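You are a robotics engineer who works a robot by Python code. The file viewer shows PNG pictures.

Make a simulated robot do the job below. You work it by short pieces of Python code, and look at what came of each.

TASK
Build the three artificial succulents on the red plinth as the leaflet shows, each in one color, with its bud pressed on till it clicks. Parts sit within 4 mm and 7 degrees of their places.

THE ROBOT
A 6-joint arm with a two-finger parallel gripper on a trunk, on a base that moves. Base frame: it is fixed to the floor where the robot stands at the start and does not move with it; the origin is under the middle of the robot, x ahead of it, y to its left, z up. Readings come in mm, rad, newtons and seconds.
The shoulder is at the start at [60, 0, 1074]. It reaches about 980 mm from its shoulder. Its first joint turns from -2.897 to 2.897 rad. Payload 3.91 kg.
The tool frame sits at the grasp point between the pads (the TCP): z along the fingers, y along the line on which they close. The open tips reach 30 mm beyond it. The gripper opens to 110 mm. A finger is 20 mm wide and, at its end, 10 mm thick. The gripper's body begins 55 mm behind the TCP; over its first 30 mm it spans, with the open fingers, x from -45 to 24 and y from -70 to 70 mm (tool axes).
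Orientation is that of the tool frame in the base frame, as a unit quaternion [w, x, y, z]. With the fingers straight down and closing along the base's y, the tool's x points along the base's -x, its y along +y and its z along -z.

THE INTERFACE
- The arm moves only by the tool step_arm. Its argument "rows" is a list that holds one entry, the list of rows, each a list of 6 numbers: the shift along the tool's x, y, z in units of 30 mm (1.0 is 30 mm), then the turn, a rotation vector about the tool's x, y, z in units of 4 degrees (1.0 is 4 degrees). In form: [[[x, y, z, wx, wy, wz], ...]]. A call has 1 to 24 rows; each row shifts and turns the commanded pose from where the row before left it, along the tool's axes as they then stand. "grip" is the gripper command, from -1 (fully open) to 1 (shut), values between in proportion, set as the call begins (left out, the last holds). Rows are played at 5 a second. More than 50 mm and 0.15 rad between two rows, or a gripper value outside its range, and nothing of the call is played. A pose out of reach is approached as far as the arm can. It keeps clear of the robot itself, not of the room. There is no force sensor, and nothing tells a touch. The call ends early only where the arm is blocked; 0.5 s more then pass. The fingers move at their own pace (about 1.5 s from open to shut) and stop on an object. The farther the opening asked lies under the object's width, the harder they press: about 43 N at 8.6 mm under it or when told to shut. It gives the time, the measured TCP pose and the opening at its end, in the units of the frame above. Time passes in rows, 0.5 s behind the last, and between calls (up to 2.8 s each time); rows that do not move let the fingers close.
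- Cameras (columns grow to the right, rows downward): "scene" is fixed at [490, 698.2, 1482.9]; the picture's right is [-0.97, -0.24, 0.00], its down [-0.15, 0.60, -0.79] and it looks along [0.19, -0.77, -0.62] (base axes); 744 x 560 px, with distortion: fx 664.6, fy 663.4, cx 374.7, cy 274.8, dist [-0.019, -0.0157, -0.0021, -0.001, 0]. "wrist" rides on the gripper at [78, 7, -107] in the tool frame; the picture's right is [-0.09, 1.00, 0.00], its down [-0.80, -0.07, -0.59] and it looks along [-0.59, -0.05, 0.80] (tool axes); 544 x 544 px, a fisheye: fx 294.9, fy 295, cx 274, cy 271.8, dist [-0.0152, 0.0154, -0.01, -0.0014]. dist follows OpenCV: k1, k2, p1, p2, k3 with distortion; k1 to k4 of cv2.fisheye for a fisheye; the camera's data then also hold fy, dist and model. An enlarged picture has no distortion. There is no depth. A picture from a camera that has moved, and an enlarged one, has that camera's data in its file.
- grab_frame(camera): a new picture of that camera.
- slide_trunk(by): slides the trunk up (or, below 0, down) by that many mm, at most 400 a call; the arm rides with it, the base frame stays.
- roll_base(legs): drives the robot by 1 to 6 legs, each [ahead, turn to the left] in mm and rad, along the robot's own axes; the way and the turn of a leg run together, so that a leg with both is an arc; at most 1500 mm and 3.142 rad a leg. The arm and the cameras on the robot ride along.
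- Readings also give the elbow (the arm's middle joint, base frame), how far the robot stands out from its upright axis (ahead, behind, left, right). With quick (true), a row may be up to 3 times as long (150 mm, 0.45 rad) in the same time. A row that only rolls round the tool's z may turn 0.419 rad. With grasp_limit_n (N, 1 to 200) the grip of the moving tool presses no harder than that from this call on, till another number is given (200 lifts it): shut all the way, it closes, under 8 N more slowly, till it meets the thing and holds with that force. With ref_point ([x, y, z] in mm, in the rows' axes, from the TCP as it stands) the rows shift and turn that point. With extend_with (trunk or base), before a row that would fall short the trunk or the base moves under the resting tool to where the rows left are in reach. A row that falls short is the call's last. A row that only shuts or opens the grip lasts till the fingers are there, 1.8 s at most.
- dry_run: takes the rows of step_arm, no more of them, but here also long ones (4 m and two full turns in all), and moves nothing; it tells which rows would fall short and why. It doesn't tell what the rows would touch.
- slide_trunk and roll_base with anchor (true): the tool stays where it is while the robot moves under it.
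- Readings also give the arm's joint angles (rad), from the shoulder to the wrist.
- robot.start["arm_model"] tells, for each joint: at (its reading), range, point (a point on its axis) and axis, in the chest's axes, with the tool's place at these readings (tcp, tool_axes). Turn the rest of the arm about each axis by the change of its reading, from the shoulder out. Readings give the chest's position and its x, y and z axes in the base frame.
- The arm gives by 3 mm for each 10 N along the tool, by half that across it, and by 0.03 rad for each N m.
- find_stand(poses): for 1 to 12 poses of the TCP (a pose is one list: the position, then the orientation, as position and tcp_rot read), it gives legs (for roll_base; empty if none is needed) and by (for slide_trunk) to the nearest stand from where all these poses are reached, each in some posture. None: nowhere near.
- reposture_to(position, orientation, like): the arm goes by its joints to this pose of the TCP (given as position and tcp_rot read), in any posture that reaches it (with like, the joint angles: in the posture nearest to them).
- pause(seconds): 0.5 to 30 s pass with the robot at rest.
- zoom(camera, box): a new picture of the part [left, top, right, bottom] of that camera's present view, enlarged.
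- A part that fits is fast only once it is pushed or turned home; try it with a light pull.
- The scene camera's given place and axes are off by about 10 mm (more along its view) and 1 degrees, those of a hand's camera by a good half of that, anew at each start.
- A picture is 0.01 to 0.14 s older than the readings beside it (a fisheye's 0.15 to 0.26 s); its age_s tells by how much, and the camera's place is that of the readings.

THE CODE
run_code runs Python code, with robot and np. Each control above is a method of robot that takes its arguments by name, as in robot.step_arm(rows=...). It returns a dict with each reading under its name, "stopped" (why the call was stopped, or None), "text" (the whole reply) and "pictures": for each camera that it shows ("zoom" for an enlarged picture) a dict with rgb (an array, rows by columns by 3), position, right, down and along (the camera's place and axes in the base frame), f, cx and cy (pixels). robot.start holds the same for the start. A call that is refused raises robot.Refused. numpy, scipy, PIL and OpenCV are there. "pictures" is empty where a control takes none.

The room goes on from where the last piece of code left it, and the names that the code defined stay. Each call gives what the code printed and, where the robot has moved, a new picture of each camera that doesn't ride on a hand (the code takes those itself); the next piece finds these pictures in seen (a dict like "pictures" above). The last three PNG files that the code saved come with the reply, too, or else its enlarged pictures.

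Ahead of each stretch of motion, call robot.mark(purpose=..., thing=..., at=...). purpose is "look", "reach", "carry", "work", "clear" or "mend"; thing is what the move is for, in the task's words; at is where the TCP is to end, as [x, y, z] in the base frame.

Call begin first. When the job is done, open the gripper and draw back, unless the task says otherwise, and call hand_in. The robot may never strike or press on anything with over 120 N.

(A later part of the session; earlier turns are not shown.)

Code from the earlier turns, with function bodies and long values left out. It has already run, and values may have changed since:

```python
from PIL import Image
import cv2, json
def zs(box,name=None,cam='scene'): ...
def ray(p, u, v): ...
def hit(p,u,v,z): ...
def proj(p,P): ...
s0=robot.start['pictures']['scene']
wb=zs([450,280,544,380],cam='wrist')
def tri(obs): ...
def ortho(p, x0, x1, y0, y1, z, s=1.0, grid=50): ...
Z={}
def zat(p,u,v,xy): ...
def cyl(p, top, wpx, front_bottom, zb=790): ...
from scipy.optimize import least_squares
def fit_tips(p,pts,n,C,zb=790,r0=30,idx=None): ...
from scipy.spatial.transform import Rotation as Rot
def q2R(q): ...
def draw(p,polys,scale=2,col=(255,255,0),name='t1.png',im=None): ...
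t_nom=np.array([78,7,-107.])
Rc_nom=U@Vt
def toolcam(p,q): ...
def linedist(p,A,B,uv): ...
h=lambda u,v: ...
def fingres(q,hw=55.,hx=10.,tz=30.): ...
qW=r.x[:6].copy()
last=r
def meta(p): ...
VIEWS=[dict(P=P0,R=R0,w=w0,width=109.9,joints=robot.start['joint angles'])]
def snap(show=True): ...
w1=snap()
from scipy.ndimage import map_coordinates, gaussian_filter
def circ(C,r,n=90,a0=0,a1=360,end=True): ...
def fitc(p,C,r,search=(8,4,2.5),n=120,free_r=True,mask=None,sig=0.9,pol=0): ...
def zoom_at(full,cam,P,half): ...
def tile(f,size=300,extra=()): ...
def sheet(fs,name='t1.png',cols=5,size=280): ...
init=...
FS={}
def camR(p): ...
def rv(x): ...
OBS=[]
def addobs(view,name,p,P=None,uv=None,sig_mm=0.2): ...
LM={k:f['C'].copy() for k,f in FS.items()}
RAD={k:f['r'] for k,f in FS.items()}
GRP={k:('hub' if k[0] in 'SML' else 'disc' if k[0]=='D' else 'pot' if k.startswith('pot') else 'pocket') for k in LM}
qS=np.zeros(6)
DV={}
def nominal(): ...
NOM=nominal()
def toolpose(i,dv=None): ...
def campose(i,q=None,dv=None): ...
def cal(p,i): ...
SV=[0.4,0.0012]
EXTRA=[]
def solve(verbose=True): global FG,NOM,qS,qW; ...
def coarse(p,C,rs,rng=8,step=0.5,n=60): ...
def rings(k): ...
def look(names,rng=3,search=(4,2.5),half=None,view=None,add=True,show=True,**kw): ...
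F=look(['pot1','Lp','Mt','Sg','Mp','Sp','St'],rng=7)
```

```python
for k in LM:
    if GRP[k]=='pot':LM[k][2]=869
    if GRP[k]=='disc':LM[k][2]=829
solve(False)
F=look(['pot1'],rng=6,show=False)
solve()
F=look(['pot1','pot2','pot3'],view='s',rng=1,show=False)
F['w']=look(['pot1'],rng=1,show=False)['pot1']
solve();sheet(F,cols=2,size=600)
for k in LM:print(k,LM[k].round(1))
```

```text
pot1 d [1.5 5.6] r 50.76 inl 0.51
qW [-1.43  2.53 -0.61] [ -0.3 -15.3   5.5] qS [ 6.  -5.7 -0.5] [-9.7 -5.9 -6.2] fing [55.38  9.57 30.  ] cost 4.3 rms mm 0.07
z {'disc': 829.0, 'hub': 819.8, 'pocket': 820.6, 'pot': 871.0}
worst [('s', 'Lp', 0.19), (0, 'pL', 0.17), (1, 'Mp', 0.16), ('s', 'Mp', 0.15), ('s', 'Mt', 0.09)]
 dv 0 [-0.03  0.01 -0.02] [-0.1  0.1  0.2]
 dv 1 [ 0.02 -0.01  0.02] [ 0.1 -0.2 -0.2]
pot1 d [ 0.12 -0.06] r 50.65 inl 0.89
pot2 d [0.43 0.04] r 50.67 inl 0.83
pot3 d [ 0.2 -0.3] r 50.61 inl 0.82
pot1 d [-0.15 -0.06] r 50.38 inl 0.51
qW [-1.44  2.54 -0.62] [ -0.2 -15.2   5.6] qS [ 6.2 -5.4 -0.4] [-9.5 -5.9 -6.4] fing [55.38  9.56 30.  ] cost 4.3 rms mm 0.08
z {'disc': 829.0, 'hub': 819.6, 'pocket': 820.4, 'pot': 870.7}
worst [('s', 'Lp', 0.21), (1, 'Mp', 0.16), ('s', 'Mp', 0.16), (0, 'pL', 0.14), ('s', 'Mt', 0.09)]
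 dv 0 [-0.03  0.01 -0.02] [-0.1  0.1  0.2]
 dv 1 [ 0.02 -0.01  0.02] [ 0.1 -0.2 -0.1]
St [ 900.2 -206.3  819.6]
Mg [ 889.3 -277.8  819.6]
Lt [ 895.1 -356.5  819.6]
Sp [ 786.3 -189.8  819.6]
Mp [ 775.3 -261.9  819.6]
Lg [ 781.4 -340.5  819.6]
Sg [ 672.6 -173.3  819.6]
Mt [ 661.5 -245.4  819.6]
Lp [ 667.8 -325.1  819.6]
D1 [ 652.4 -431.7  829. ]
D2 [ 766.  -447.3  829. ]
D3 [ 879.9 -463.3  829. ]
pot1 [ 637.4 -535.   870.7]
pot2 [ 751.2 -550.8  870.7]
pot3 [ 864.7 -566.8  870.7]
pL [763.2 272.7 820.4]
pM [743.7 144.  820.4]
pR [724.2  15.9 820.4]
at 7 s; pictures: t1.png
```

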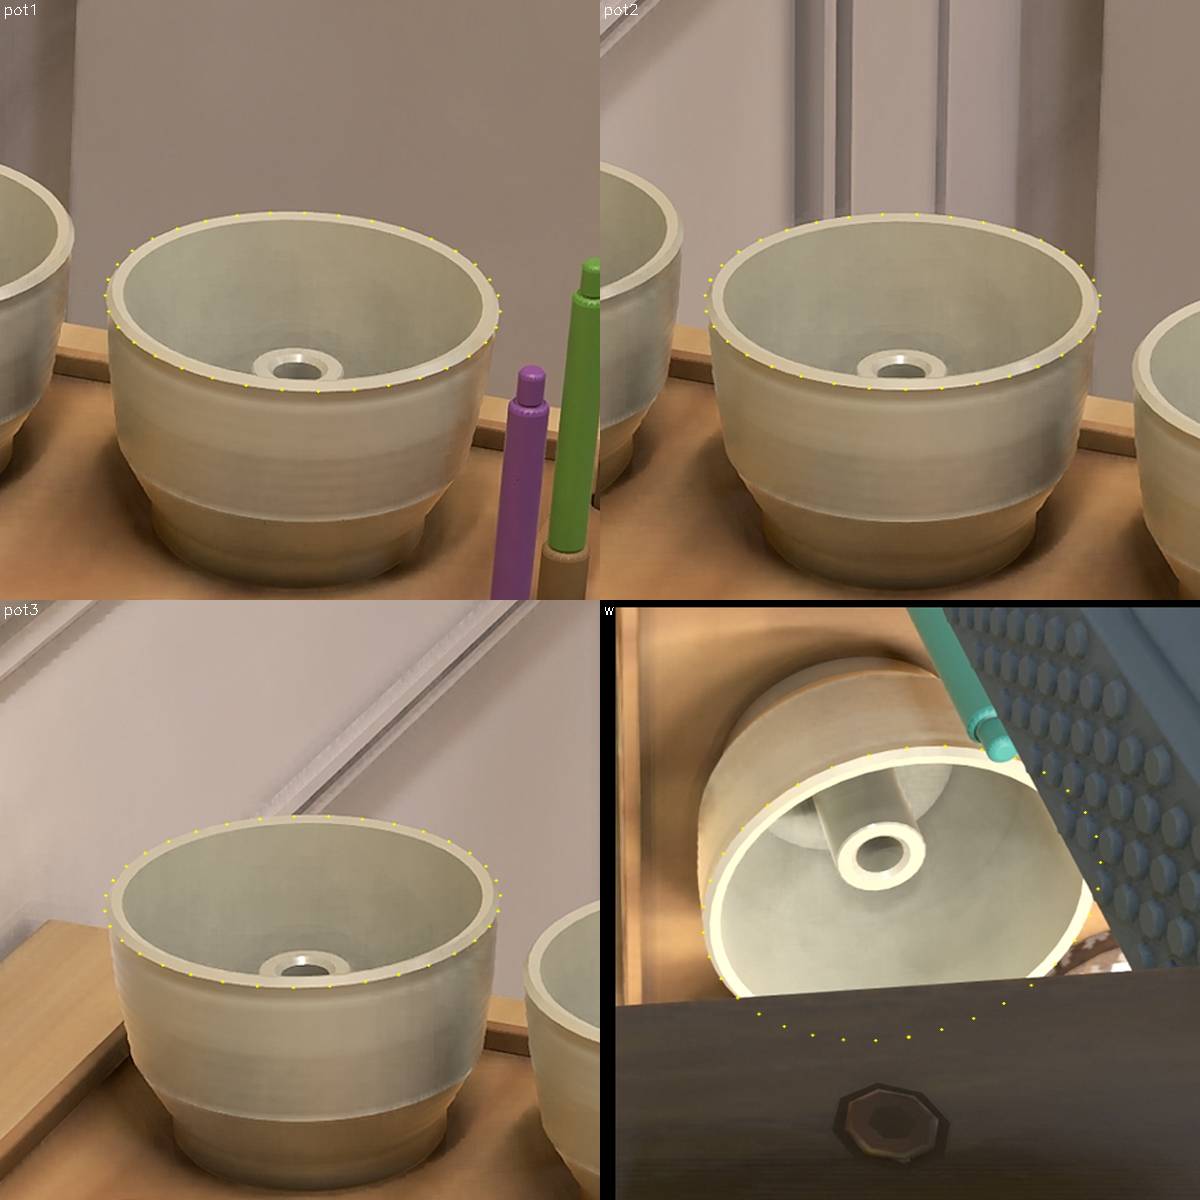

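```python
TH=-0.146
def Rdown(yaw): return rv([0,0,yaw])@np.diag([-1.,1,-1])
def yawof(R): return np.arctan2(-R[0,1],R[1,1])
CMD=[*toolpose(1)]
LOG=[]
def plan(wps,vmax=44,acc=14,vend=3,blend=35,start=None):
    P0_,R0_=start or CMD
    Ps=[np.array(P0_,float)]+[np.array(w[0],float) for w in wps]
    Rs=[R0_]+[(Rdown(w[1]) if np.ndim(w[1])==0 else w[1]) for w in wps]
    pts=[Ps[0]];par=[0.]
    for i in range(1,len(Ps)-1):
        a=Ps[i]-Ps[i-1];b=Ps[i+1]-Ps[i];la=np.linalg.norm(a);lb=np.linalg.norm(b)
        bl=wps[i-1][2] if len(wps[i-1])>2 else blend
        da=min(bl,la*.5);db=min(bl,lb*.5)
        for t in np.linspace(0,1,13):
            pts.append((1-t)**2*(Ps[i]-a/la*da)+2*t*(1-t)*Ps[i]+t*t*(Ps[i]+b/lb*db));par.append((1-t)**2*(i-da/la)+2*t*(1-t)*i+t*t*(i+db/lb))
    pts.append(Ps[-1]);par.append(len(Ps)-1.)
    pts=np.array(pts);par=np.array(par)
    def Rat(u):
        i=min(int(u),len(Rs)-2);return rv(Rot.from_matrix(Rs[i+1]@Rs[i].T).as_rotvec()*(u-i))@Rs[i]
    RR=[Rat(u) for u in par]
    ds=np.array([max(np.linalg.norm(pts[i+1]-pts[i]),Rot.from_matrix(RR[i+1]@RR[i].T).magnitude()*vmax/0.125,1e-6) for i in range(len(pts)-1)])
    s=np.r_[0,np.cumsum(ds)];L=s[-1]
    for n in range(1,200):
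        k=np.arange(n);v=np.minimum(np.minimum(vmax,acc*(k+1)),vend+acc*.75*(n-1-k))
        if v.sum()>=L: break
    ss=np.cumsum(v)*L/v.sum()
    return [(np.array([np.interp(x,s,pts[:,j]) for j in range(3)]),Rat(min(np.interp(x,s,par),len(Ps)-1.))) for x in ss]
def torows(poses):
    P,R=CMD;rows=[]
    for Q,S in poses:
        rows.append([float(x) for x in np.r_[R.T@(Q-P)/30,Rot.from_matrix(R.T@S).as_rotvec()/np.radians(4)]]);P,R=Q,S
    return rows
def gripval(w): return float(np.clip(1-2*w/110,-1,1))
def play(poses,**kw):
    global last
    for j in range(0,len(poses),24):
        ch=poses[j:j+24];r=robot.step_arm(rows=[torows(ch)],**kw);last=r;CMD[:]=[ch[-1][0].copy(),ch[-1][1].copy()]
        e=np.array(r['position'])-CMD[0];er=Rot.from_matrix(q2R(r['tcp_rot'])@CMD[1].T).as_rotvec()
        LOG.append((CMD[0].copy(),CMD[1].copy(),r['position'],r['tcp_rot'],r['joint angles']))
        print('t',r['time'],'rows',len(ch),'cmd',CMD[0].round(1),'err',e.round(1),(er*1e3).round(0),'w',r['width'],'stop',r['stopped'])
        if r['stopped']: print(r['text']);raise RuntimeError('stopped')
    return r
def move(wps,width=None,limit=None,**kw):
    a={}
    if width is not None:a['grip']=gripval(width)
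    if limit is not None:a['grasp_limit_n']=limit
    return play(plan(wps,**kw),**a)
def grip(width,limit=None):
    a=dict(grip=gripval(width))
    if limit is not None:a['grasp_limit_n']=limit
    return play([(CMD[0].copy(),CMD[1].copy())],**a)
def mark(purpose,thing,at): robot.mark(purpose=purpose,thing=thing,at=[round(float(x),1) for x in at])
def snap(show=False):
    g=robot.grab_frame(camera='wrist');w=g['pictures']['wrist']
    P=np.array(last['position']);R=q2R(last['tcp_rot'])
    VIEWS.append(dict(P=P,R=R,w=w,width=last['width'],joints=last['joint angles'],cmd=(CMD[0].copy(),CMD[1].copy())))
    i=len(VIEWS)-1;Q,S=toolpose(i)
    print('view',i,'mount',(R.T@(w['position']-P)).round(1),'pic-cmd',(Q-CMD[0]).round(2),(1e3*Rot.from_matrix(S@CMD[1].T).as_rotvec()).round(1))
    if show: Image.fromarray(w['rgb']).resize((1088,1088),Image.LANCZOS).save('w.png')
    return w
C=LM['pot1'];mark('reach','pot',[C[0],C[1],877])
move([([C[0],C[1],1000],TH,60),([C[0],C[1],925],TH)])
snap(True);print(last['text'])
```

```text
t 9.3 rows 11 cmd [ 637.4 -535.   925. ] err [-3.8 -0.6 -1. ] [ 2. -2.  2.] w 109.9 stop None
view 2 mount [  76.9    8.1 -105.8] pic-cmd [-2.85  0.15 -1.65] [-1.8 -2.9  0.1]
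time: 9.3
position: [633.6, -535.6, 924.0]
tcp_rot: [0.001, 0.072, 0.997, 0.001]
width: 109.9
joint angles: [0.576, 0.548, 0.0, 1.925, 0.003, 0.668, -0.579]
elbow: [440.7, -363.8, 1393.4]
joints allow a turn about the tool's z of: [3.491, -2.443]
trunk travel left (down, up): [-499.0, 111.0]
robot x, y, heading: [198.5, -196.0, -0.148]
stands out: [539.0, 260.0, 263.0, 342.0]
chest position: [199.9, -198.1, 1073.9]
chest axes: [[0.9896, -0.1438, -0.0002], [0.1438, 0.9896, 0.0001], [0.0002, -0.0001, 1.0]]
at 9 s; pictures: scene, w.png
```

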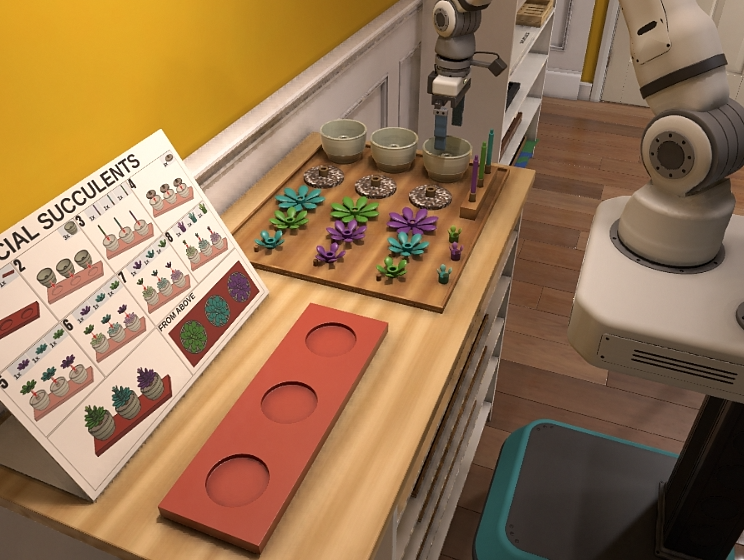

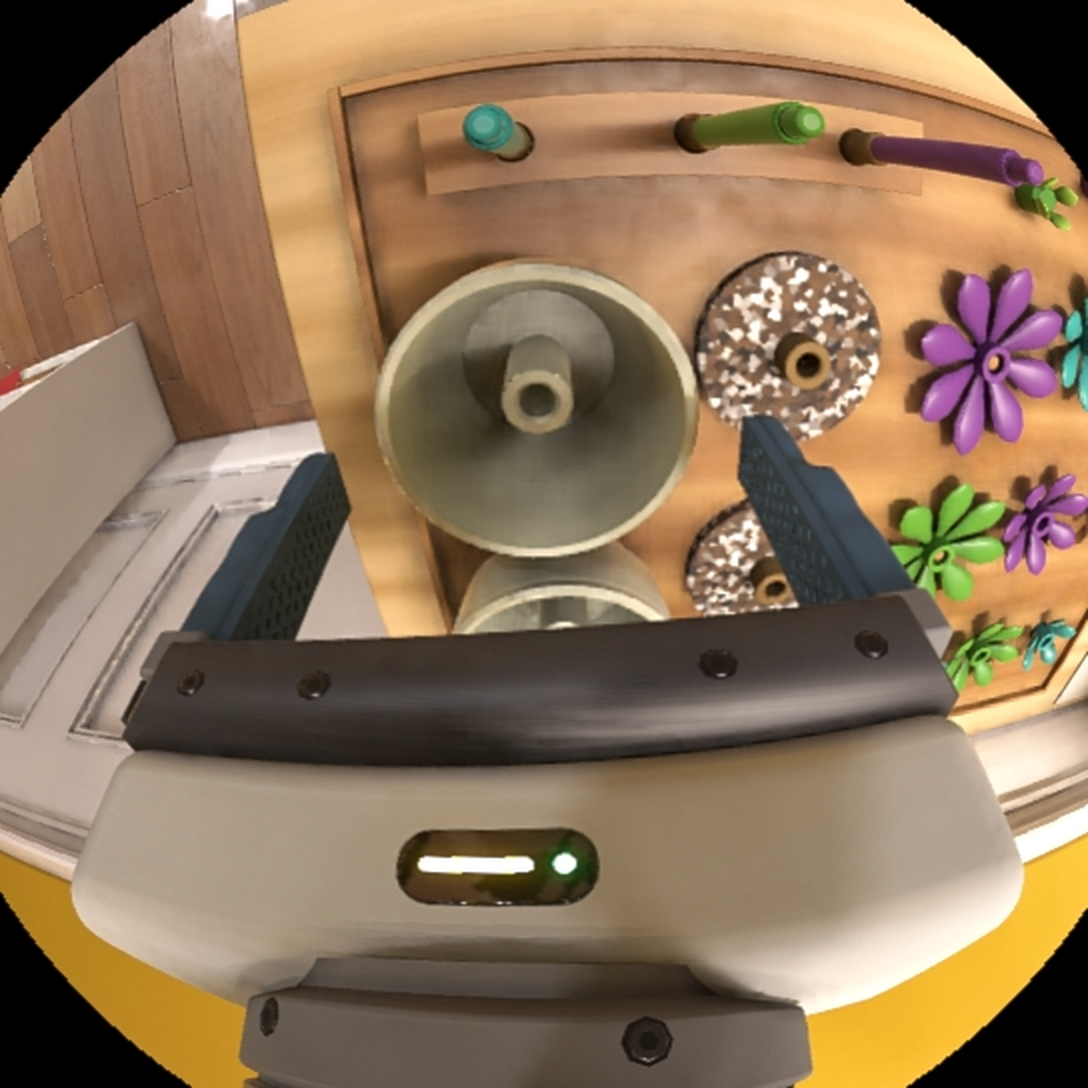

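```python
old=VIEWS.pop()
w=snap()
print(old['w']['position'],w['position'],old['w']['along'],w['along'])
for k in ('pot1','pot2','pot3'): RAD[k]=46.3
def rings(k):
    if k[0] in 'SMLD' : return [(RAD[k],0),(5.3,-1)]
    return [(RAD[k],0)]
OBS[:]=[o for o in OBS if not o[1].startswith('pot')]
F=look(['pot1','pot2','pot3'],view='s',rng=1,show=False);F={'s'+k:f for k,f in F.items()}
F.update(look(['pot1','D1','D2','Lp','Lg','Mp','Mg','St'],rng=3,show=False))
solve();sheet(F,cols=4,size=350)
```

```text
view 2 mount [  76.9    8.1 -105.8] pic-cmd [-2.85  0.15 -1.65] [-1.8 -2.9  0.1]
[ 558.4 -516.7 1029.7] [ 558.4 -516.7 1029.7] [ 0.5799 -0.1374 -0.803 ] [ 0.5799 -0.1374 -0.803 ]
pot1 d [ 0.16 -1.15] r 45.99 inl 0.88
pot2 d [ 0.17 -0.84] r 45.91 inl 1.0
pot3 d [ 0.32 -0.96] r 45.93 inl 0.99
pot1 d [-1.59 -0.73] r 45.65 inl 1.0
D1 d [-1.43 -1.63] r 9.81 inl 0.91
D2 d [-2.2  -2.25] r 9.85 inl 0.7
Lp d [-1.39 -3.45] r 9.29 inl 0.89
Lg d [-2.45 -3.95] r 9.38 inl 0.88
Mp d [-2.55 -3.97] r 9.51 inl 0.86
Mg d [-3.27 -4.31] r 9.38 inl 0.96
St d [-3.59 -4.82] r 9.41 inl 0.95
qW [-1.64  3.04 -0.94] [  1.8 -13.1   8.2] qS [ 8.5 -7.9 -9.2] [-13.5  -8.2  -9.9] fing [55.42  9.55 30.  ] cost 8.7 rms mm 0.09
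z {'disc': 828.0, 'hub': 818.2, 'pocket': 819.6, 'pot': 870.1}
worst [(1, 'Mp', 0.23), ('s', 'Mp', 0.22), ('s', 'Lp', 0.19), (1, 'St', 0.18), ('s', 'pot1', 0.15)]
 dv 0 [ 0.01 -0.    0.  ] [-0.  -0.  -0.1]
 dv 1 [-0.15 -0.28 -0.26] [-1.   0.5 -0.7]
 dv 2 [0.13 0.3  0.27] [ 0.7 -0.1  0.5]
at 9 s; pictures: t1.png
```

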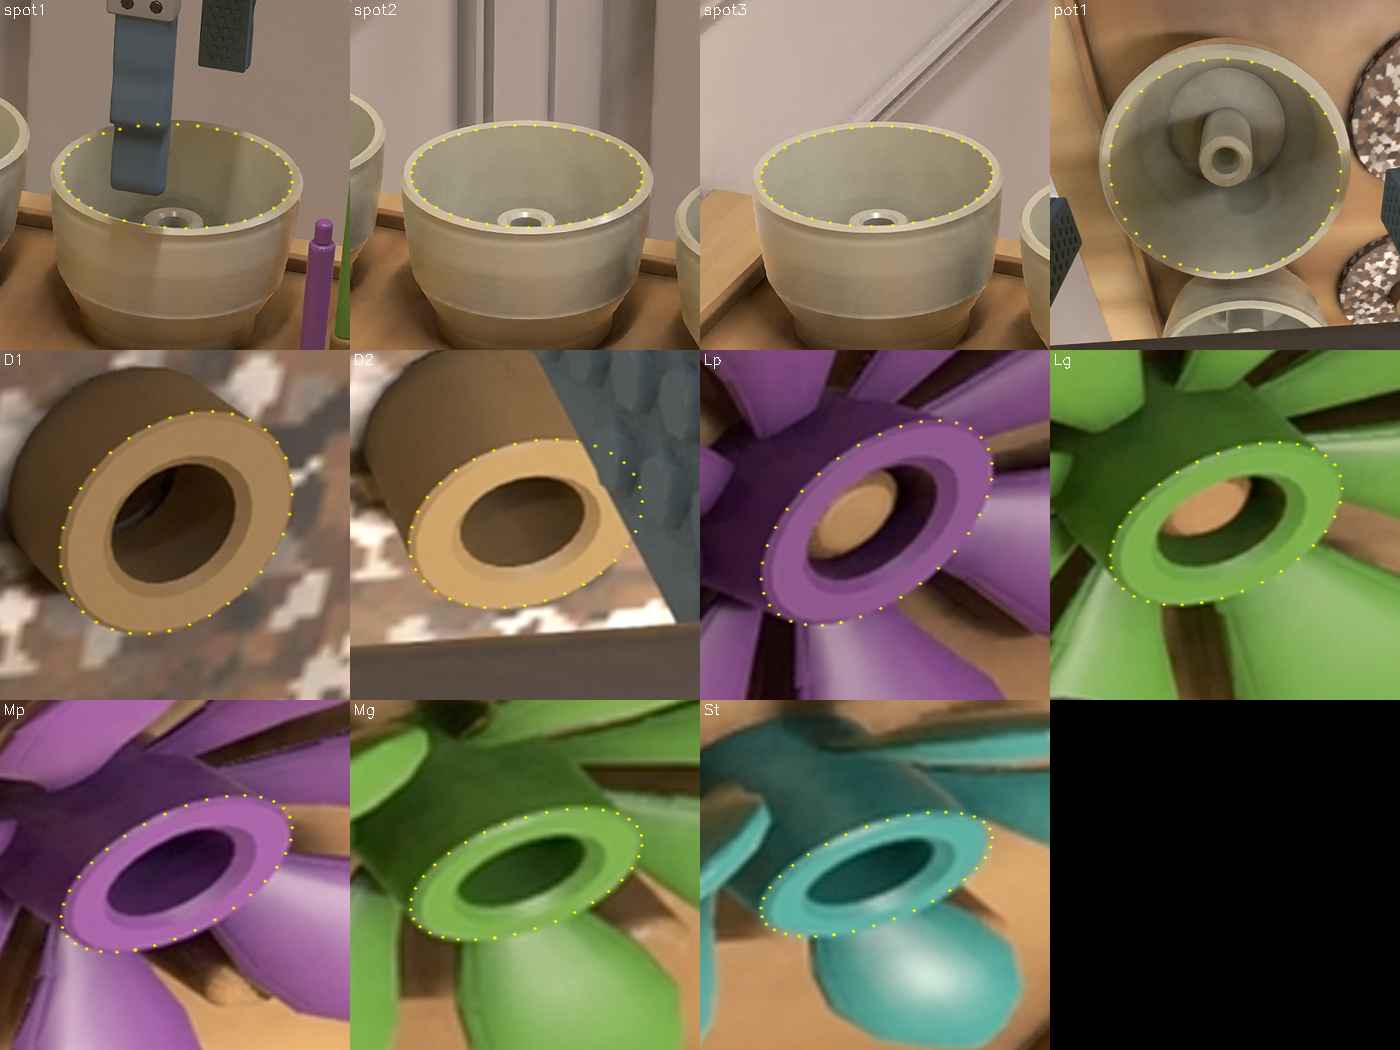

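```python
def now(): return toolpose(len(VIEWS)-1)
def off():
    P,R=now();return P-VIEWS[-1]['cmd'][0],R@VIEWS[-1]['cmd'][1].T
def tgt(P,yaw,o=None):
    dP,dR=o or off();R=Rdown(yaw) if np.ndim(yaw)==0 else yaw
    return (np.array(P,float)-dP,dR.T@R)
P,R=now();print(P.round(2),R.T@(LM['pot1']-P),off()[0],Rot.from_matrix(off()[1]).as_rotvec())
C=LM['pot1'];G=np.array([C[0],C[1],C[2]+6])
mark('reach','pot',G)
move([tgt(G+[0,0,28],TH)+(8,),tgt(G,TH)],vmax=20,acc=8)
snap();F=look(['pot1','D1','Lp'],rng=2);solve()
P,R=now();print(P.round(2),R.T@(LM['pot1']-P))
```

```text
[ 634.56 -534.57  923.69] [-1.6089406  -0.71923653 53.58826702] [-2.86335329  0.44406651 -1.31064827] [ 0.00012724 -0.00279157  0.00118177]
t 10.7 rows 5 cmd [ 639.1 -535.9  877.4] err [-1.9  0.2 -1.6] [ 2. -5.  3.] w 109.9 stop None
view 3 mount [  78.8    8.1 -107.3] pic-cmd [-3.    1.44 -0.79] [ 0.5 -4.5  4. ]
pot1 d [-0.54  1.33] r 45.66 inl 0.82
D1 d [-0.67  0.9 ] r 9.83 inl 0.93
Lp d [-0.87  0.47] r 9.38 inl 0.93
qW [-1.71  2.87 -1.09] [  1.1 -12.1   7.3] qS [  8.8  -6.7 -10.3] [-14.4  -7.8 -10.1] fing [55.42  9.55 30.  ] cost 10.9 rms mm 0.09
z {'disc': 827.9, 'hub': 818.0, 'pocket': 819.3, 'pot': 870.1}
worst [('s', 'Mp', 0.22), (1, 'Mp', 0.22), ('s', 'Lp', 0.19), (1, 'St', 0.18), (0, 'pL', 0.15)]
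 dv 0 [-0.01  0.01 -0.01] [-0.1  0.1  0. ]
 dv 1 [-0.19 -0.22 -0.27] [-1.   0.6 -0.4]
 dv 2 [0.01 0.89 0.11] [ 0.6 -0.1  0.7]
 dv 3 [ 0.18 -0.44  0.18] [ 0.2 -0.1 -0.4]
[ 636.39 -535.08  876.71] [0.40403549 0.13832091 6.5782498 ]
at 11 s; pictures: scene, t1.png
```

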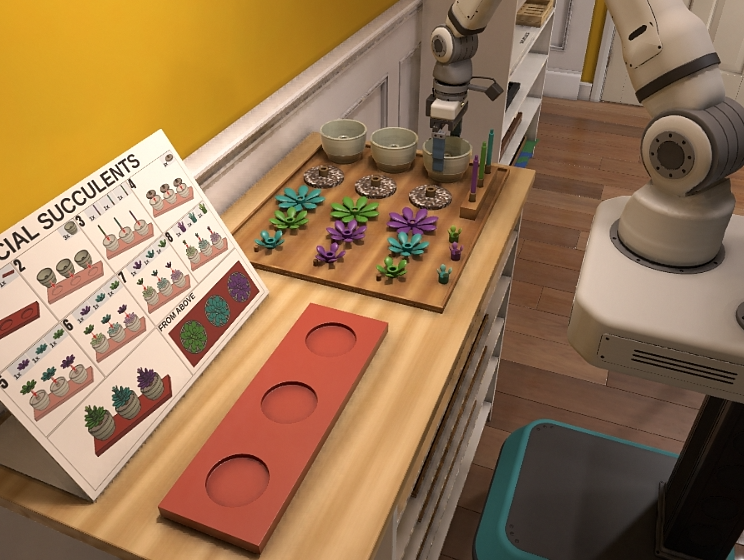

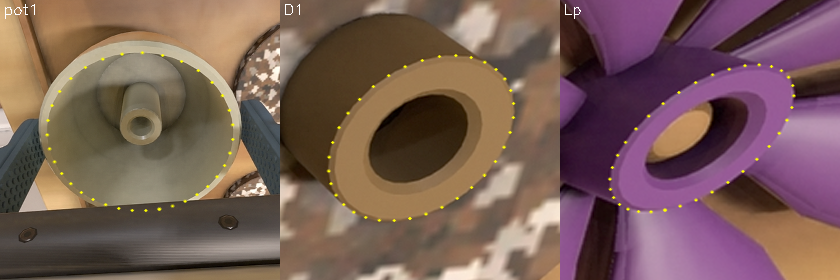

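```python
SV=[0.5,0.0013]
def toolpose(i,dv=None):
    v=VIEWS[i];R=camR(v['w'])@NOM[1].T
    R=rv(0.4*Rot.from_matrix(v['R']@R.T).as_rotvec())@R
    P=0.5*(v['w']['position']-R@NOM[0])+0.5*v['P']
    if dv is None: dv=DV.get(i,np.zeros(6))
    return P+dv[:3],rv(dv[3:])@R
solve()
mark('reach','pot',G)
grip(0,limit=20)
snap();F=look(['D1','Lp'],rng=2,show=False);solve(False)
F=look(['pot1'],rng=2,add=False,show=False);P,R=now();inh=R.T@(F['pot1']['C']-P);print('in hand',inh)
p=cal(zoom_at(cal(s0,'s'),'scene',LM['pL'],45),'s')
im=draw(p,[circ(LM['pL'],37.3)],name=None)
for dz,col in ((-5,(0,255,0)),(-7,(0,255,255))): draw(p,[circ(LM['pL']+[0,0,dz],37.3,30,200,330)],col=col,im=im,name='t1.png')
p=cal(zoom_at(cal(s0,'s'),'scene',LM['pot2']-[0,0,35],55),'s')
im=draw(p,[circ(LM['pot2']-[0,0,66],36,60,0,180),circ(LM['pot2']-[0,0,20],11.5)],name='t2.png')
```

```text
qW [-1.69  2.94 -1.03] [  1.5 -12.5   7.6] qS [ 8.7 -4.5 -9. ] [-14.2  -8.1 -10.1] fing [55.42  9.55 30.  ] cost 10.5 rms mm 0.09
z {'disc': 827.5, 'hub': 817.7, 'pocket': 818.6, 'pot': 869.8}
worst [('s', 'Mp', 0.23), (1, 'Mp', 0.22), (1, 'St', 0.19), ('s', 'Lp', 0.19), ('s', 'St', 0.13)]
 dv 0 [ 0.01 -0.01  0.01] [ 0.  -0.  -0.1]
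 dv 1 [-0.34 -0.37 -0.44] [-1.1  0.6 -0.2]
 dv 2 [0.51 0.79 0.02] [0.1 0.  0.1]
 dv 3 [-0.16 -0.27  0.43] [ 0.6 -0.1  0.1]
t 11.8 rows 1 cmd [ 639.1 -535.9  877.4] err [-1.9 -0.2  1. ] [-1.  3.  1.] w 99.9 stop None
view 4 mount [  78.3    7.  -104.4] pic-cmd [-2.14 -0.13 -0.13] [-0.9  3.1  0.8]
D1 d [-0.03  0.05] r 9.96 inl 0.96
Lp d [-0.15  0.65] r 9.5 inl 0.93
pot1 d [ 0.1  -0.81] r 46.16 inl 0.75
in hand [ 0.71390414 -0.11353848  7.1112657 ]
at 12 s; pictures: scene, t1.png, t2.png
```

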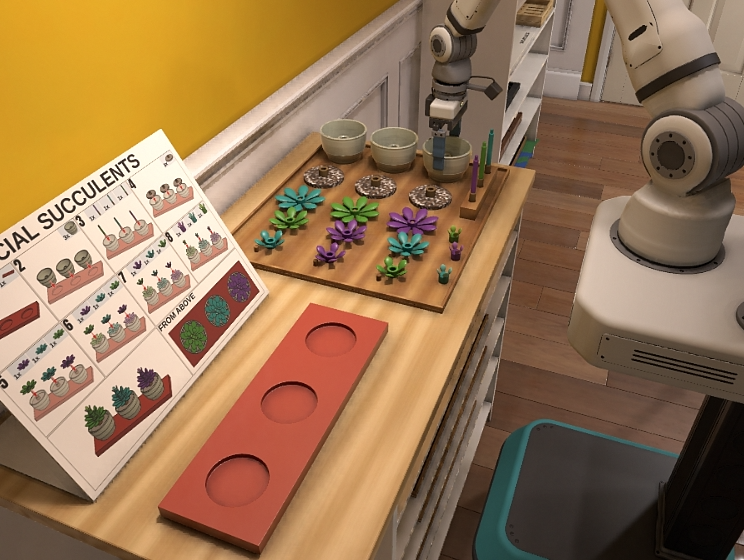

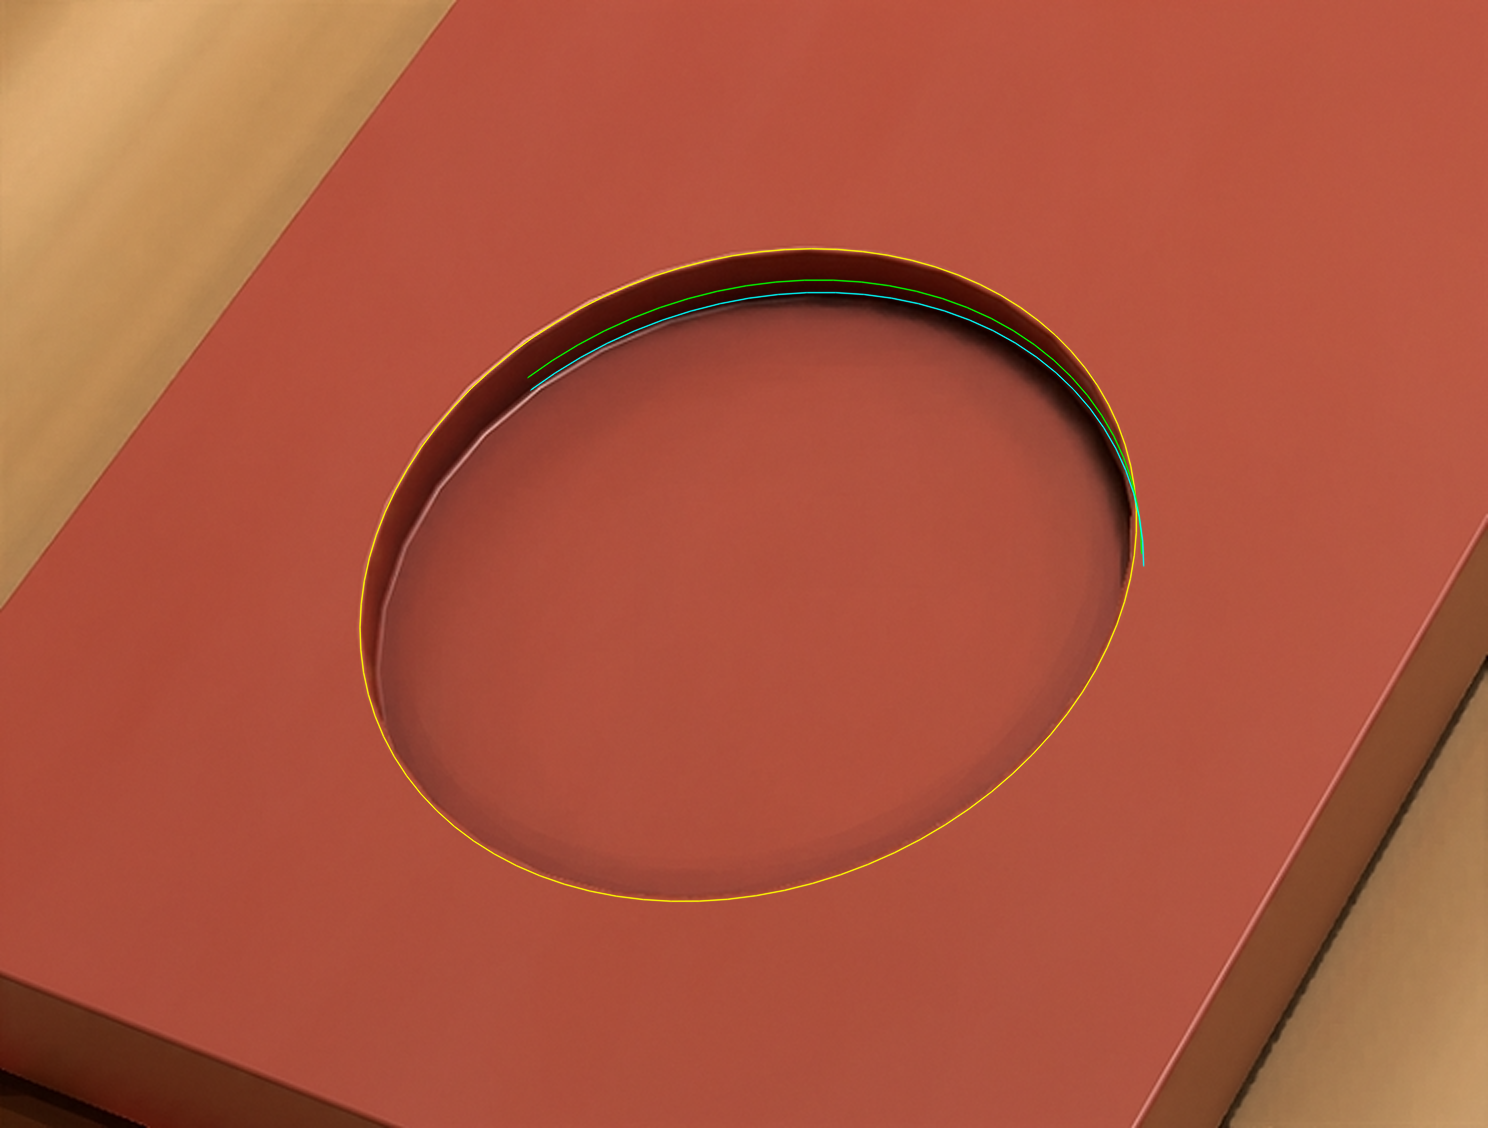

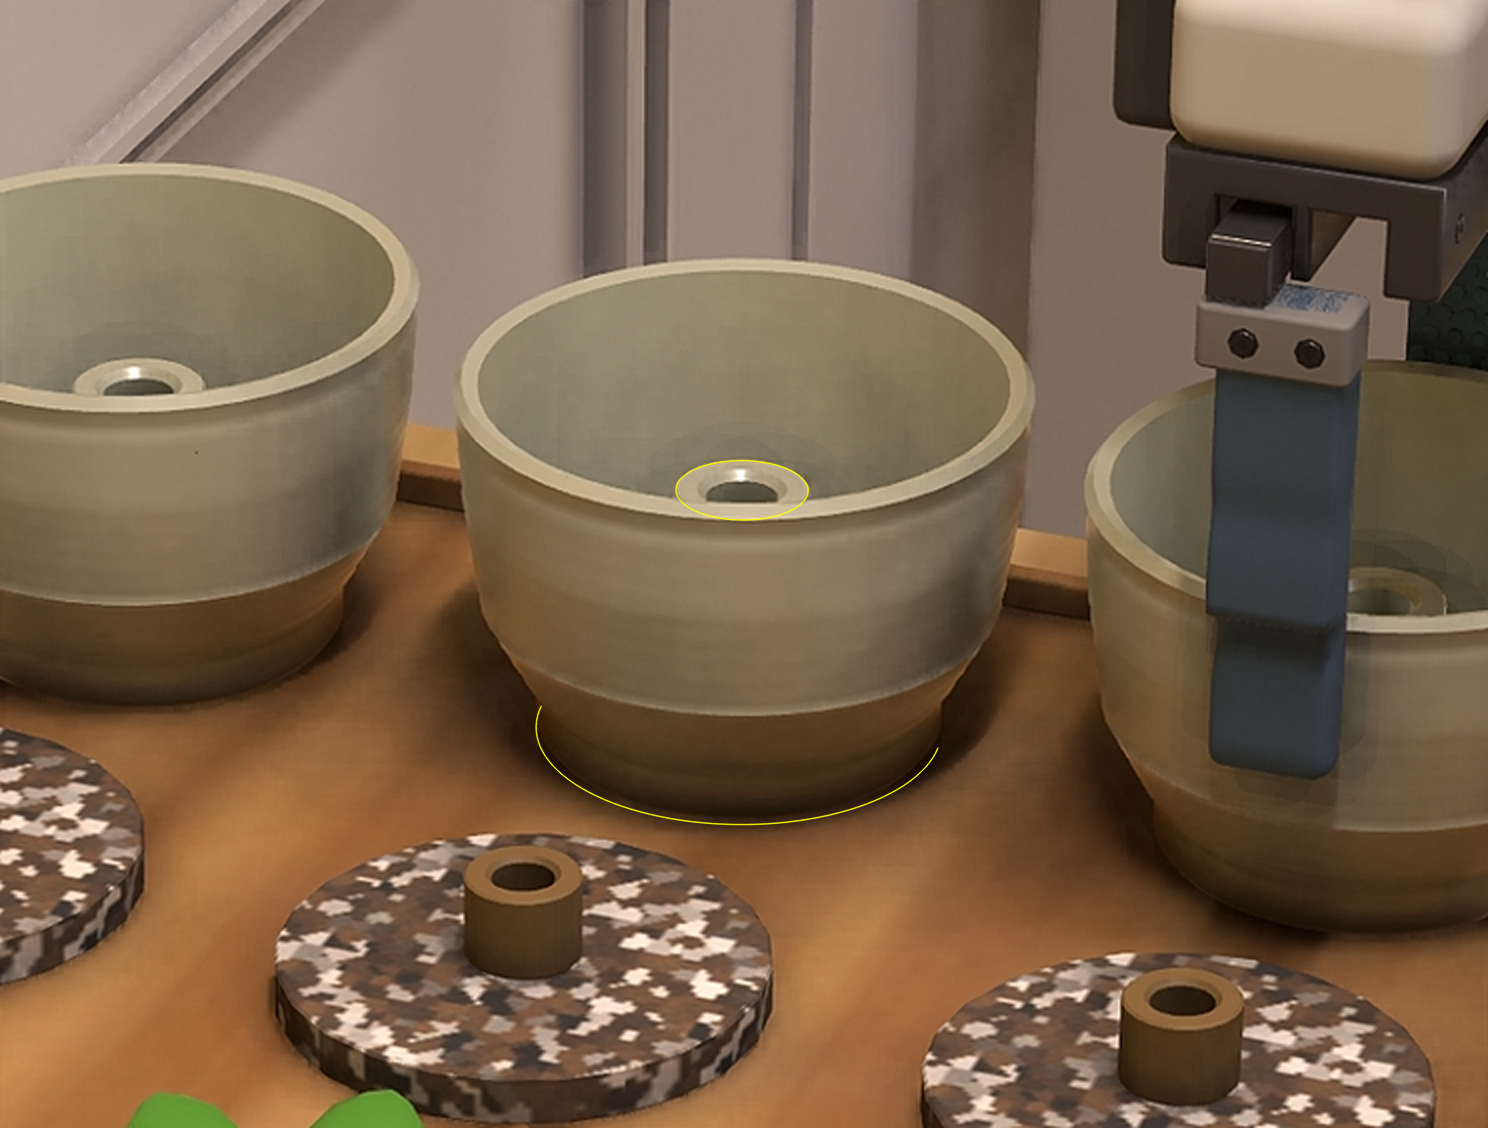

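```python
LM['pot1_tray']=LM['pot1'].copy()
def retire(k):
    n=k+'_%d'%len(VIEWS);LM[n]=LM[k].copy();GRP[n]=GRP.get(k,k);RAD[n]=RAD[k]
    OBS[:]=[(o[0],n if o[1]==k else o[1],o[2],o[3]) for o in OBS]
retire('pot1')
o=off();P,R=now();T=LM['pL']+[0,0,-8+66+7.1]
mark('carry','pot',T)
move([tgt(P+[0,0,60],TH)+(40,),tgt(T+[0,0,60],TH)+(40,),tgt(T+[0,0,22],TH)])
snap(True)
```

```text
t 17.1 rows 24 cmd [765.3 271.8 906.4] err [ 0.5 -2.9  1.6] [ 2.  1. -2.] w 99.8 stop None
view 5 mount [  77.9    8.  -106.9] pic-cmd [ 0.57 -2.55  1.89] [ 0.6  0.8 -1.8]
at 17 s; pictures: scene, w.png
```

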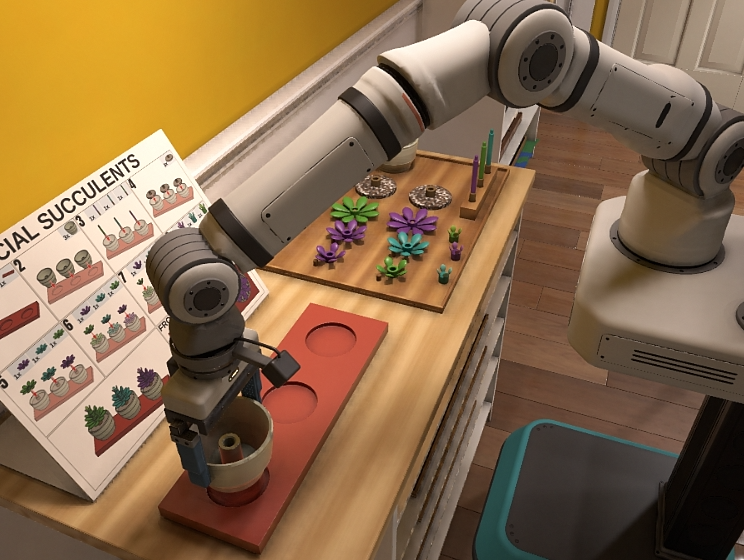

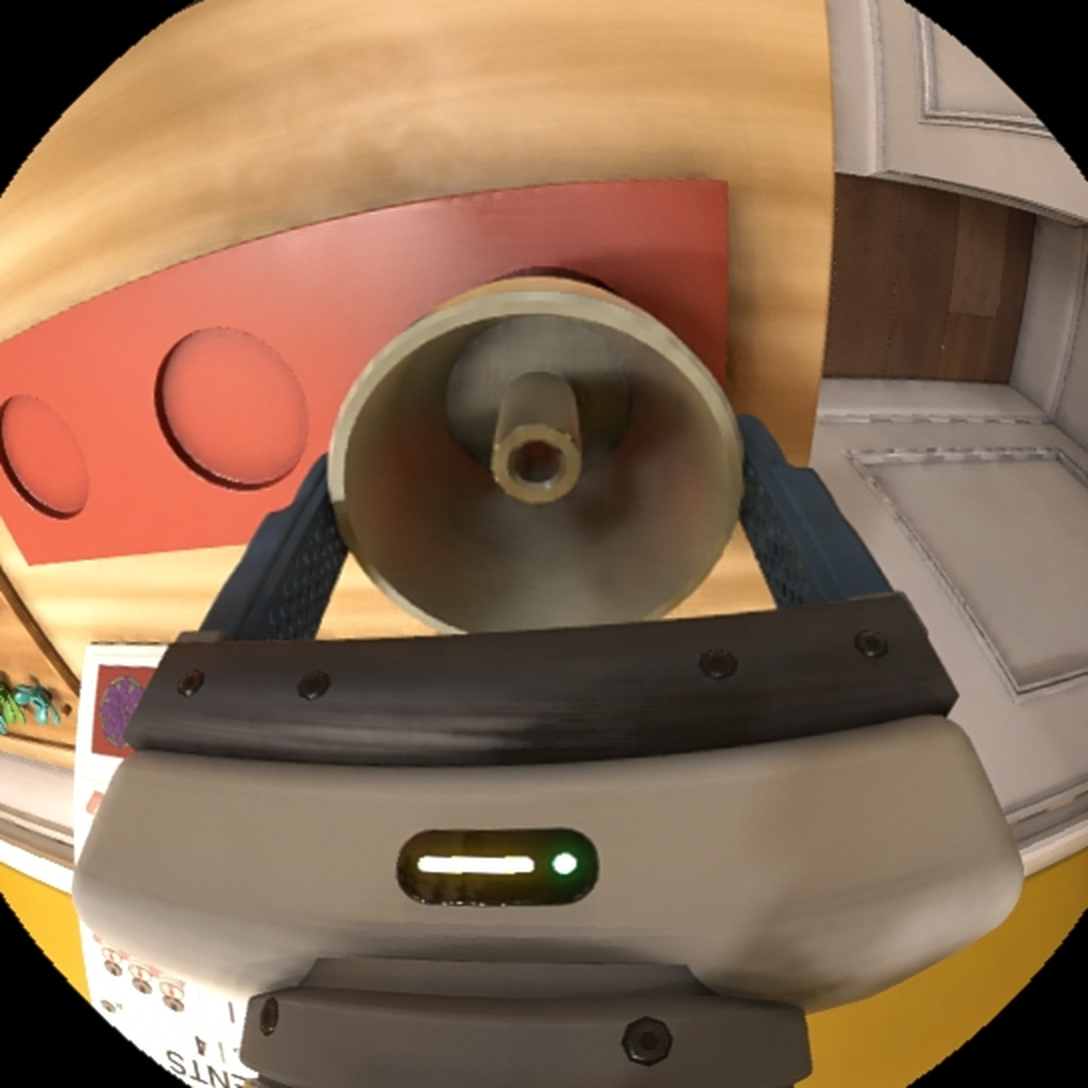

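```python
F=look(['pM','pR'],rng=4,show=False);solve(False)
def look2(k,P,r,rng=3,rg=None,**kw):
    # a circle seen by both cameras
    LM[k]=np.array(P,float);RAD[k]=r
    a=look([k],rng=rng,show=False,**kw)[k];b=look([k],rng=rng,view='s',show=False,**kw)[k];return {k:a,'s'+k:b}
P,R=now()
F.update(look2('boss5',P+R@[.7,0,27.1],11.5));F.update(look2('rim5',P+R@[.7,0,7.1],46))
solve();sheet(F,cols=3,size=400)
P,R=now();print(P,R.T@(LM['boss5']-P),R.T@(LM['rim5']-P),LM['boss5']-LM['pL'],LM['rim5']-LM['pL'])
```

```text
pM d [-1.67  2.49] r 36.81 inl 0.98
pR d [-1.78  3.11] r 36.7 inl 1.0
boss5 d [ 0.29 -0.17] r 11.54 inl 0.81
boss5 d [-0.31 -0.43] r 11.53 inl 0.87
rim5 d [ 0.06 -0.12] r 46.2 inl 0.72
rim5 d [-0.64 -0.31] r 45.97 inl 0.59
qW [-1.66  2.72 -0.99] [  1.5 -12.6   5.5] qS [ 6.  -3.1 -7.9] [-13.9  -7.7  -7.9] fing [55.4   9.55 30.  ] cost 12.7 rms mm 0.1
z {'boss5': 882.0, 'disc': 827.3, 'hub': 817.5, 'pocket': 818.4, 'pot': 869.6, 'rim5': 902.0}
worst [('s', 'Mp', 0.23), (1, 'St', 0.23), (1, 'Mp', 0.21), ('s', 'Lp', 0.16), ('s', 'Lg', 0.15)]
 dv 2 [0.42 0.85 0.1 ] [0.3 0.2 0.4]
 dv 3 [-0.27 -0.22  0.47] [ 0.8 -0.   0.3]
 dv 4 [ 0.07  0.05 -0.2 ] [-0.4  0.  -0.4]
 dv 5 [ 0.19 -0.07  0.15] [-0.6 -0.2  0.6]
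[766.01229463 269.16283649 908.419038  ] [ 0.80433924 -0.07242872 26.40357819] [ 1.12289173 -0.04687171  6.40997458] [ 3.00081518 -4.40797086 63.56935306] [ 2.63926718 -4.36942812 83.56220458]
at 17 s; pictures: t1.png
```

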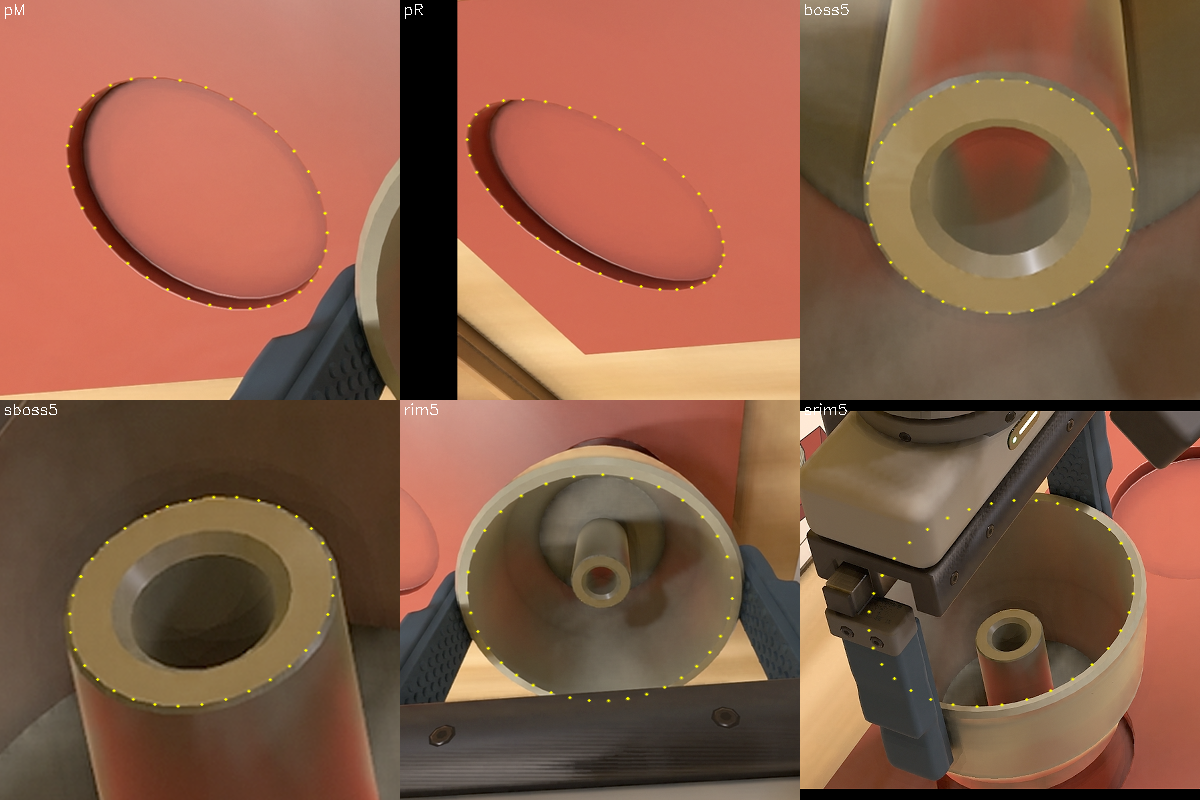

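```python
P,R=now();d=LM['pL']+[0,0,38]-LM['boss5'];T=P+d
mark('carry','pot',T)
move([tgt(T+[0,0,16],TH)+(5,),tgt(T+[0,0,-0.3],TH)],vmax=7,acc=5,vend=2)
snap();F=look(['pM','pR'],rng=2,show=False)
F.update(look2('boss6',LM['pL']+[0,0,38],11.5));solve();sheet(F,cols=4)
P,R=now();print(P,R.T@(LM['boss6']-P),LM['boss6']-LM['pL'])
```

```text
t 18.5 rows 6 cmd [762.2 276.2 880.5] err [ 1.4 -1.7  4.2] [-2. -1. -1.] w 99.8 stop None
view 6 mount [  78.8    7.1 -106. ] pic-cmd [ 0.85 -1.66  3.94] [-1.2 -1.  -1.2]
pM d [0.26 0.47] r 37.05 inl 0.97
pR d [ 0.53 -0.12] r 37.02 inl 0.61
boss6 d [1.05 0.68] r 11.63 inl 0.82
boss6 d [ 0.41 -0.6 ] r 11.56 inl 0.86
qW [-1.67  2.7  -1.  ] [  1.3 -12.5   5.5] qS [ 6.4 -2.7 -7.8] [-14.1  -7.6  -8.2] fing [55.4   9.55 30.  ] cost 13.3 rms mm 0.1
z {'boss5': 881.8, 'boss6': 858.1, 'disc': 827.3, 'hub': 817.5, 'pocket': 818.5, 'pot': 869.7, 'rim5': 901.8}
worst [('s', 'Mp', 0.23), (1, 'St', 0.23), (1, 'Mp', 0.2), (0, 'pM', 0.16), ('s', 'Lp', 0.15)]
 dv 3 [-0.26 -0.22  0.48] [ 0.8 -0.   0.3]
 dv 4 [ 0.08  0.05 -0.19] [-0.4 -0.  -0.4]
 dv 5 [0.33 0.09 0.16] [-0.6 -0.2  0.8]
 dv 6 [-0.15 -0.17 -0.03] [ 0.2 -0.  -0.3]
[762.99508602 274.38416086 884.46073876] [ 7.96386395e-01 -1.66460294e-02  2.63173661e+01] [-0.26361907  0.52795977 39.68442255]
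at 19 s; pictures: scene, t1.png
```

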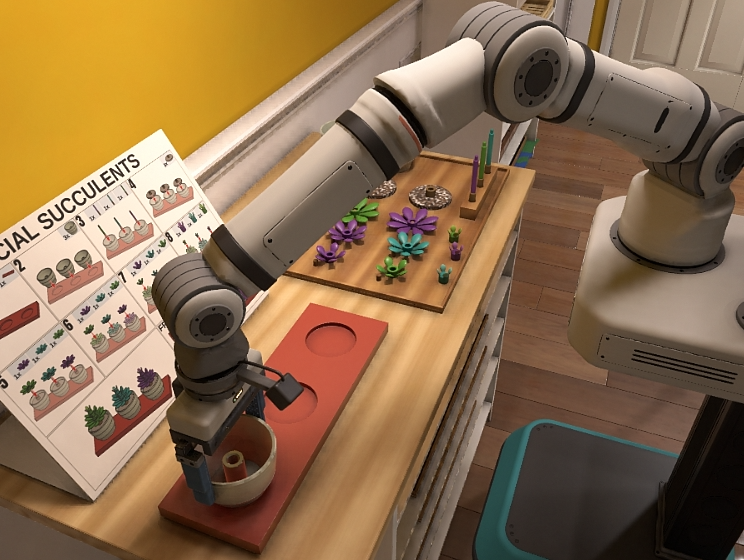

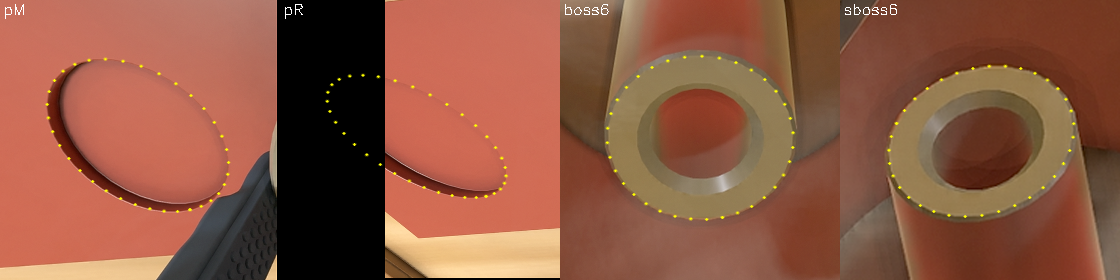

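```python
P,R=now();mark('clear','pot',P+[0,0,60])
grip(110)
C=LM['pot2'];G=C+[0,0,6.5]
mark('reach','pot',G)
o=(np.array([-2.,0,-.5]),np.eye(3))
move([(CMD[0]+[0,0,70],TH,30),tgt(G+[0,0,75],TH,o)+(35,),tgt(G+[0,0,42],TH,o)])
snap();F=look(['pot2','D2','D1','Lg','Lp','D3'],rng=3);solve()
P,R=now();print(P.round(2),R.T@(LM['pot2']-P),off()[0])
```

```text
t 19.2 rows 1 cmd [762.2 276.2 880.5] err [-1.3 -1.1  2.2] [-2. -1. -1.] w 109.9 stop None
t 24.3 rows 24 cmd [ 752.3 -551.7  921.5] err [-2.1  0.2  2.5] [ 4. -2. -0.] w 109.9 stop None
t 24.8 rows 1 cmd [ 752.3 -551.7  918.7] err [-3.2  0.9  1.2] [ 2. -2. -0.] w 109.9 stop None
view 7 mount [  77.5    7.3 -106.9] pic-cmd [-3.04  1.06  1.44] [ 3.4 -0.8  0.4]
pot2 d [3.43 2.16] r 46.4 inl 0.16
D2 d [-1.25  0.26] r 9.86 inl 0.95
D1 d [-0.72  0.15] r 9.78 inl 0.84
Lg d [-1.56 -0.36] r 9.38 inl 0.97
Lp d [-0.76 -0.49] r 9.36 inl 0.93
D3 d [-2.18  0.62] r 9.9 inl 0.57
qW [-1.7   2.67 -1.09] [  1.  -12.    5.4] qS [ 7.9 -3.  -9.5] [-15.   -6.8  -9.1] fing [55.41  9.54 30.  ] cost 16.0 rms mm 0.1
z {'boss5': 882.0, 'boss6': 858.4, 'disc': 827.3, 'hub': 817.4, 'pocket': 818.5, 'pot': 869.7, 'rim5': 901.9}
worst [(1, 'Mp', 0.23), ('s', 'Mp', 0.23), (0, 'pM', 0.22), (1, 'St', 0.19), ('s', 'D3', 0.16)]
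 dv 4 [-0.08  0.16 -0.29] [-0.5  0.1 -0.2]
 dv 5 [0.29 0.07 0.15] [-0.6 -0.2  0.7]
 dv 6 [-0.19 -0.2  -0.03] [ 0.3 -0.  -0.4]
 dv 7 [ 0.49 -0.36  0.53] [ 0.5 -0.5 -0.4]
[ 749.74 -551.03  920.63] [-1.77536560e-02 -5.20667459e-01  5.09310913e+01] [-2.56243095  0.685886    1.95651114]
at 25 s; pictures: scene, t1.png
```

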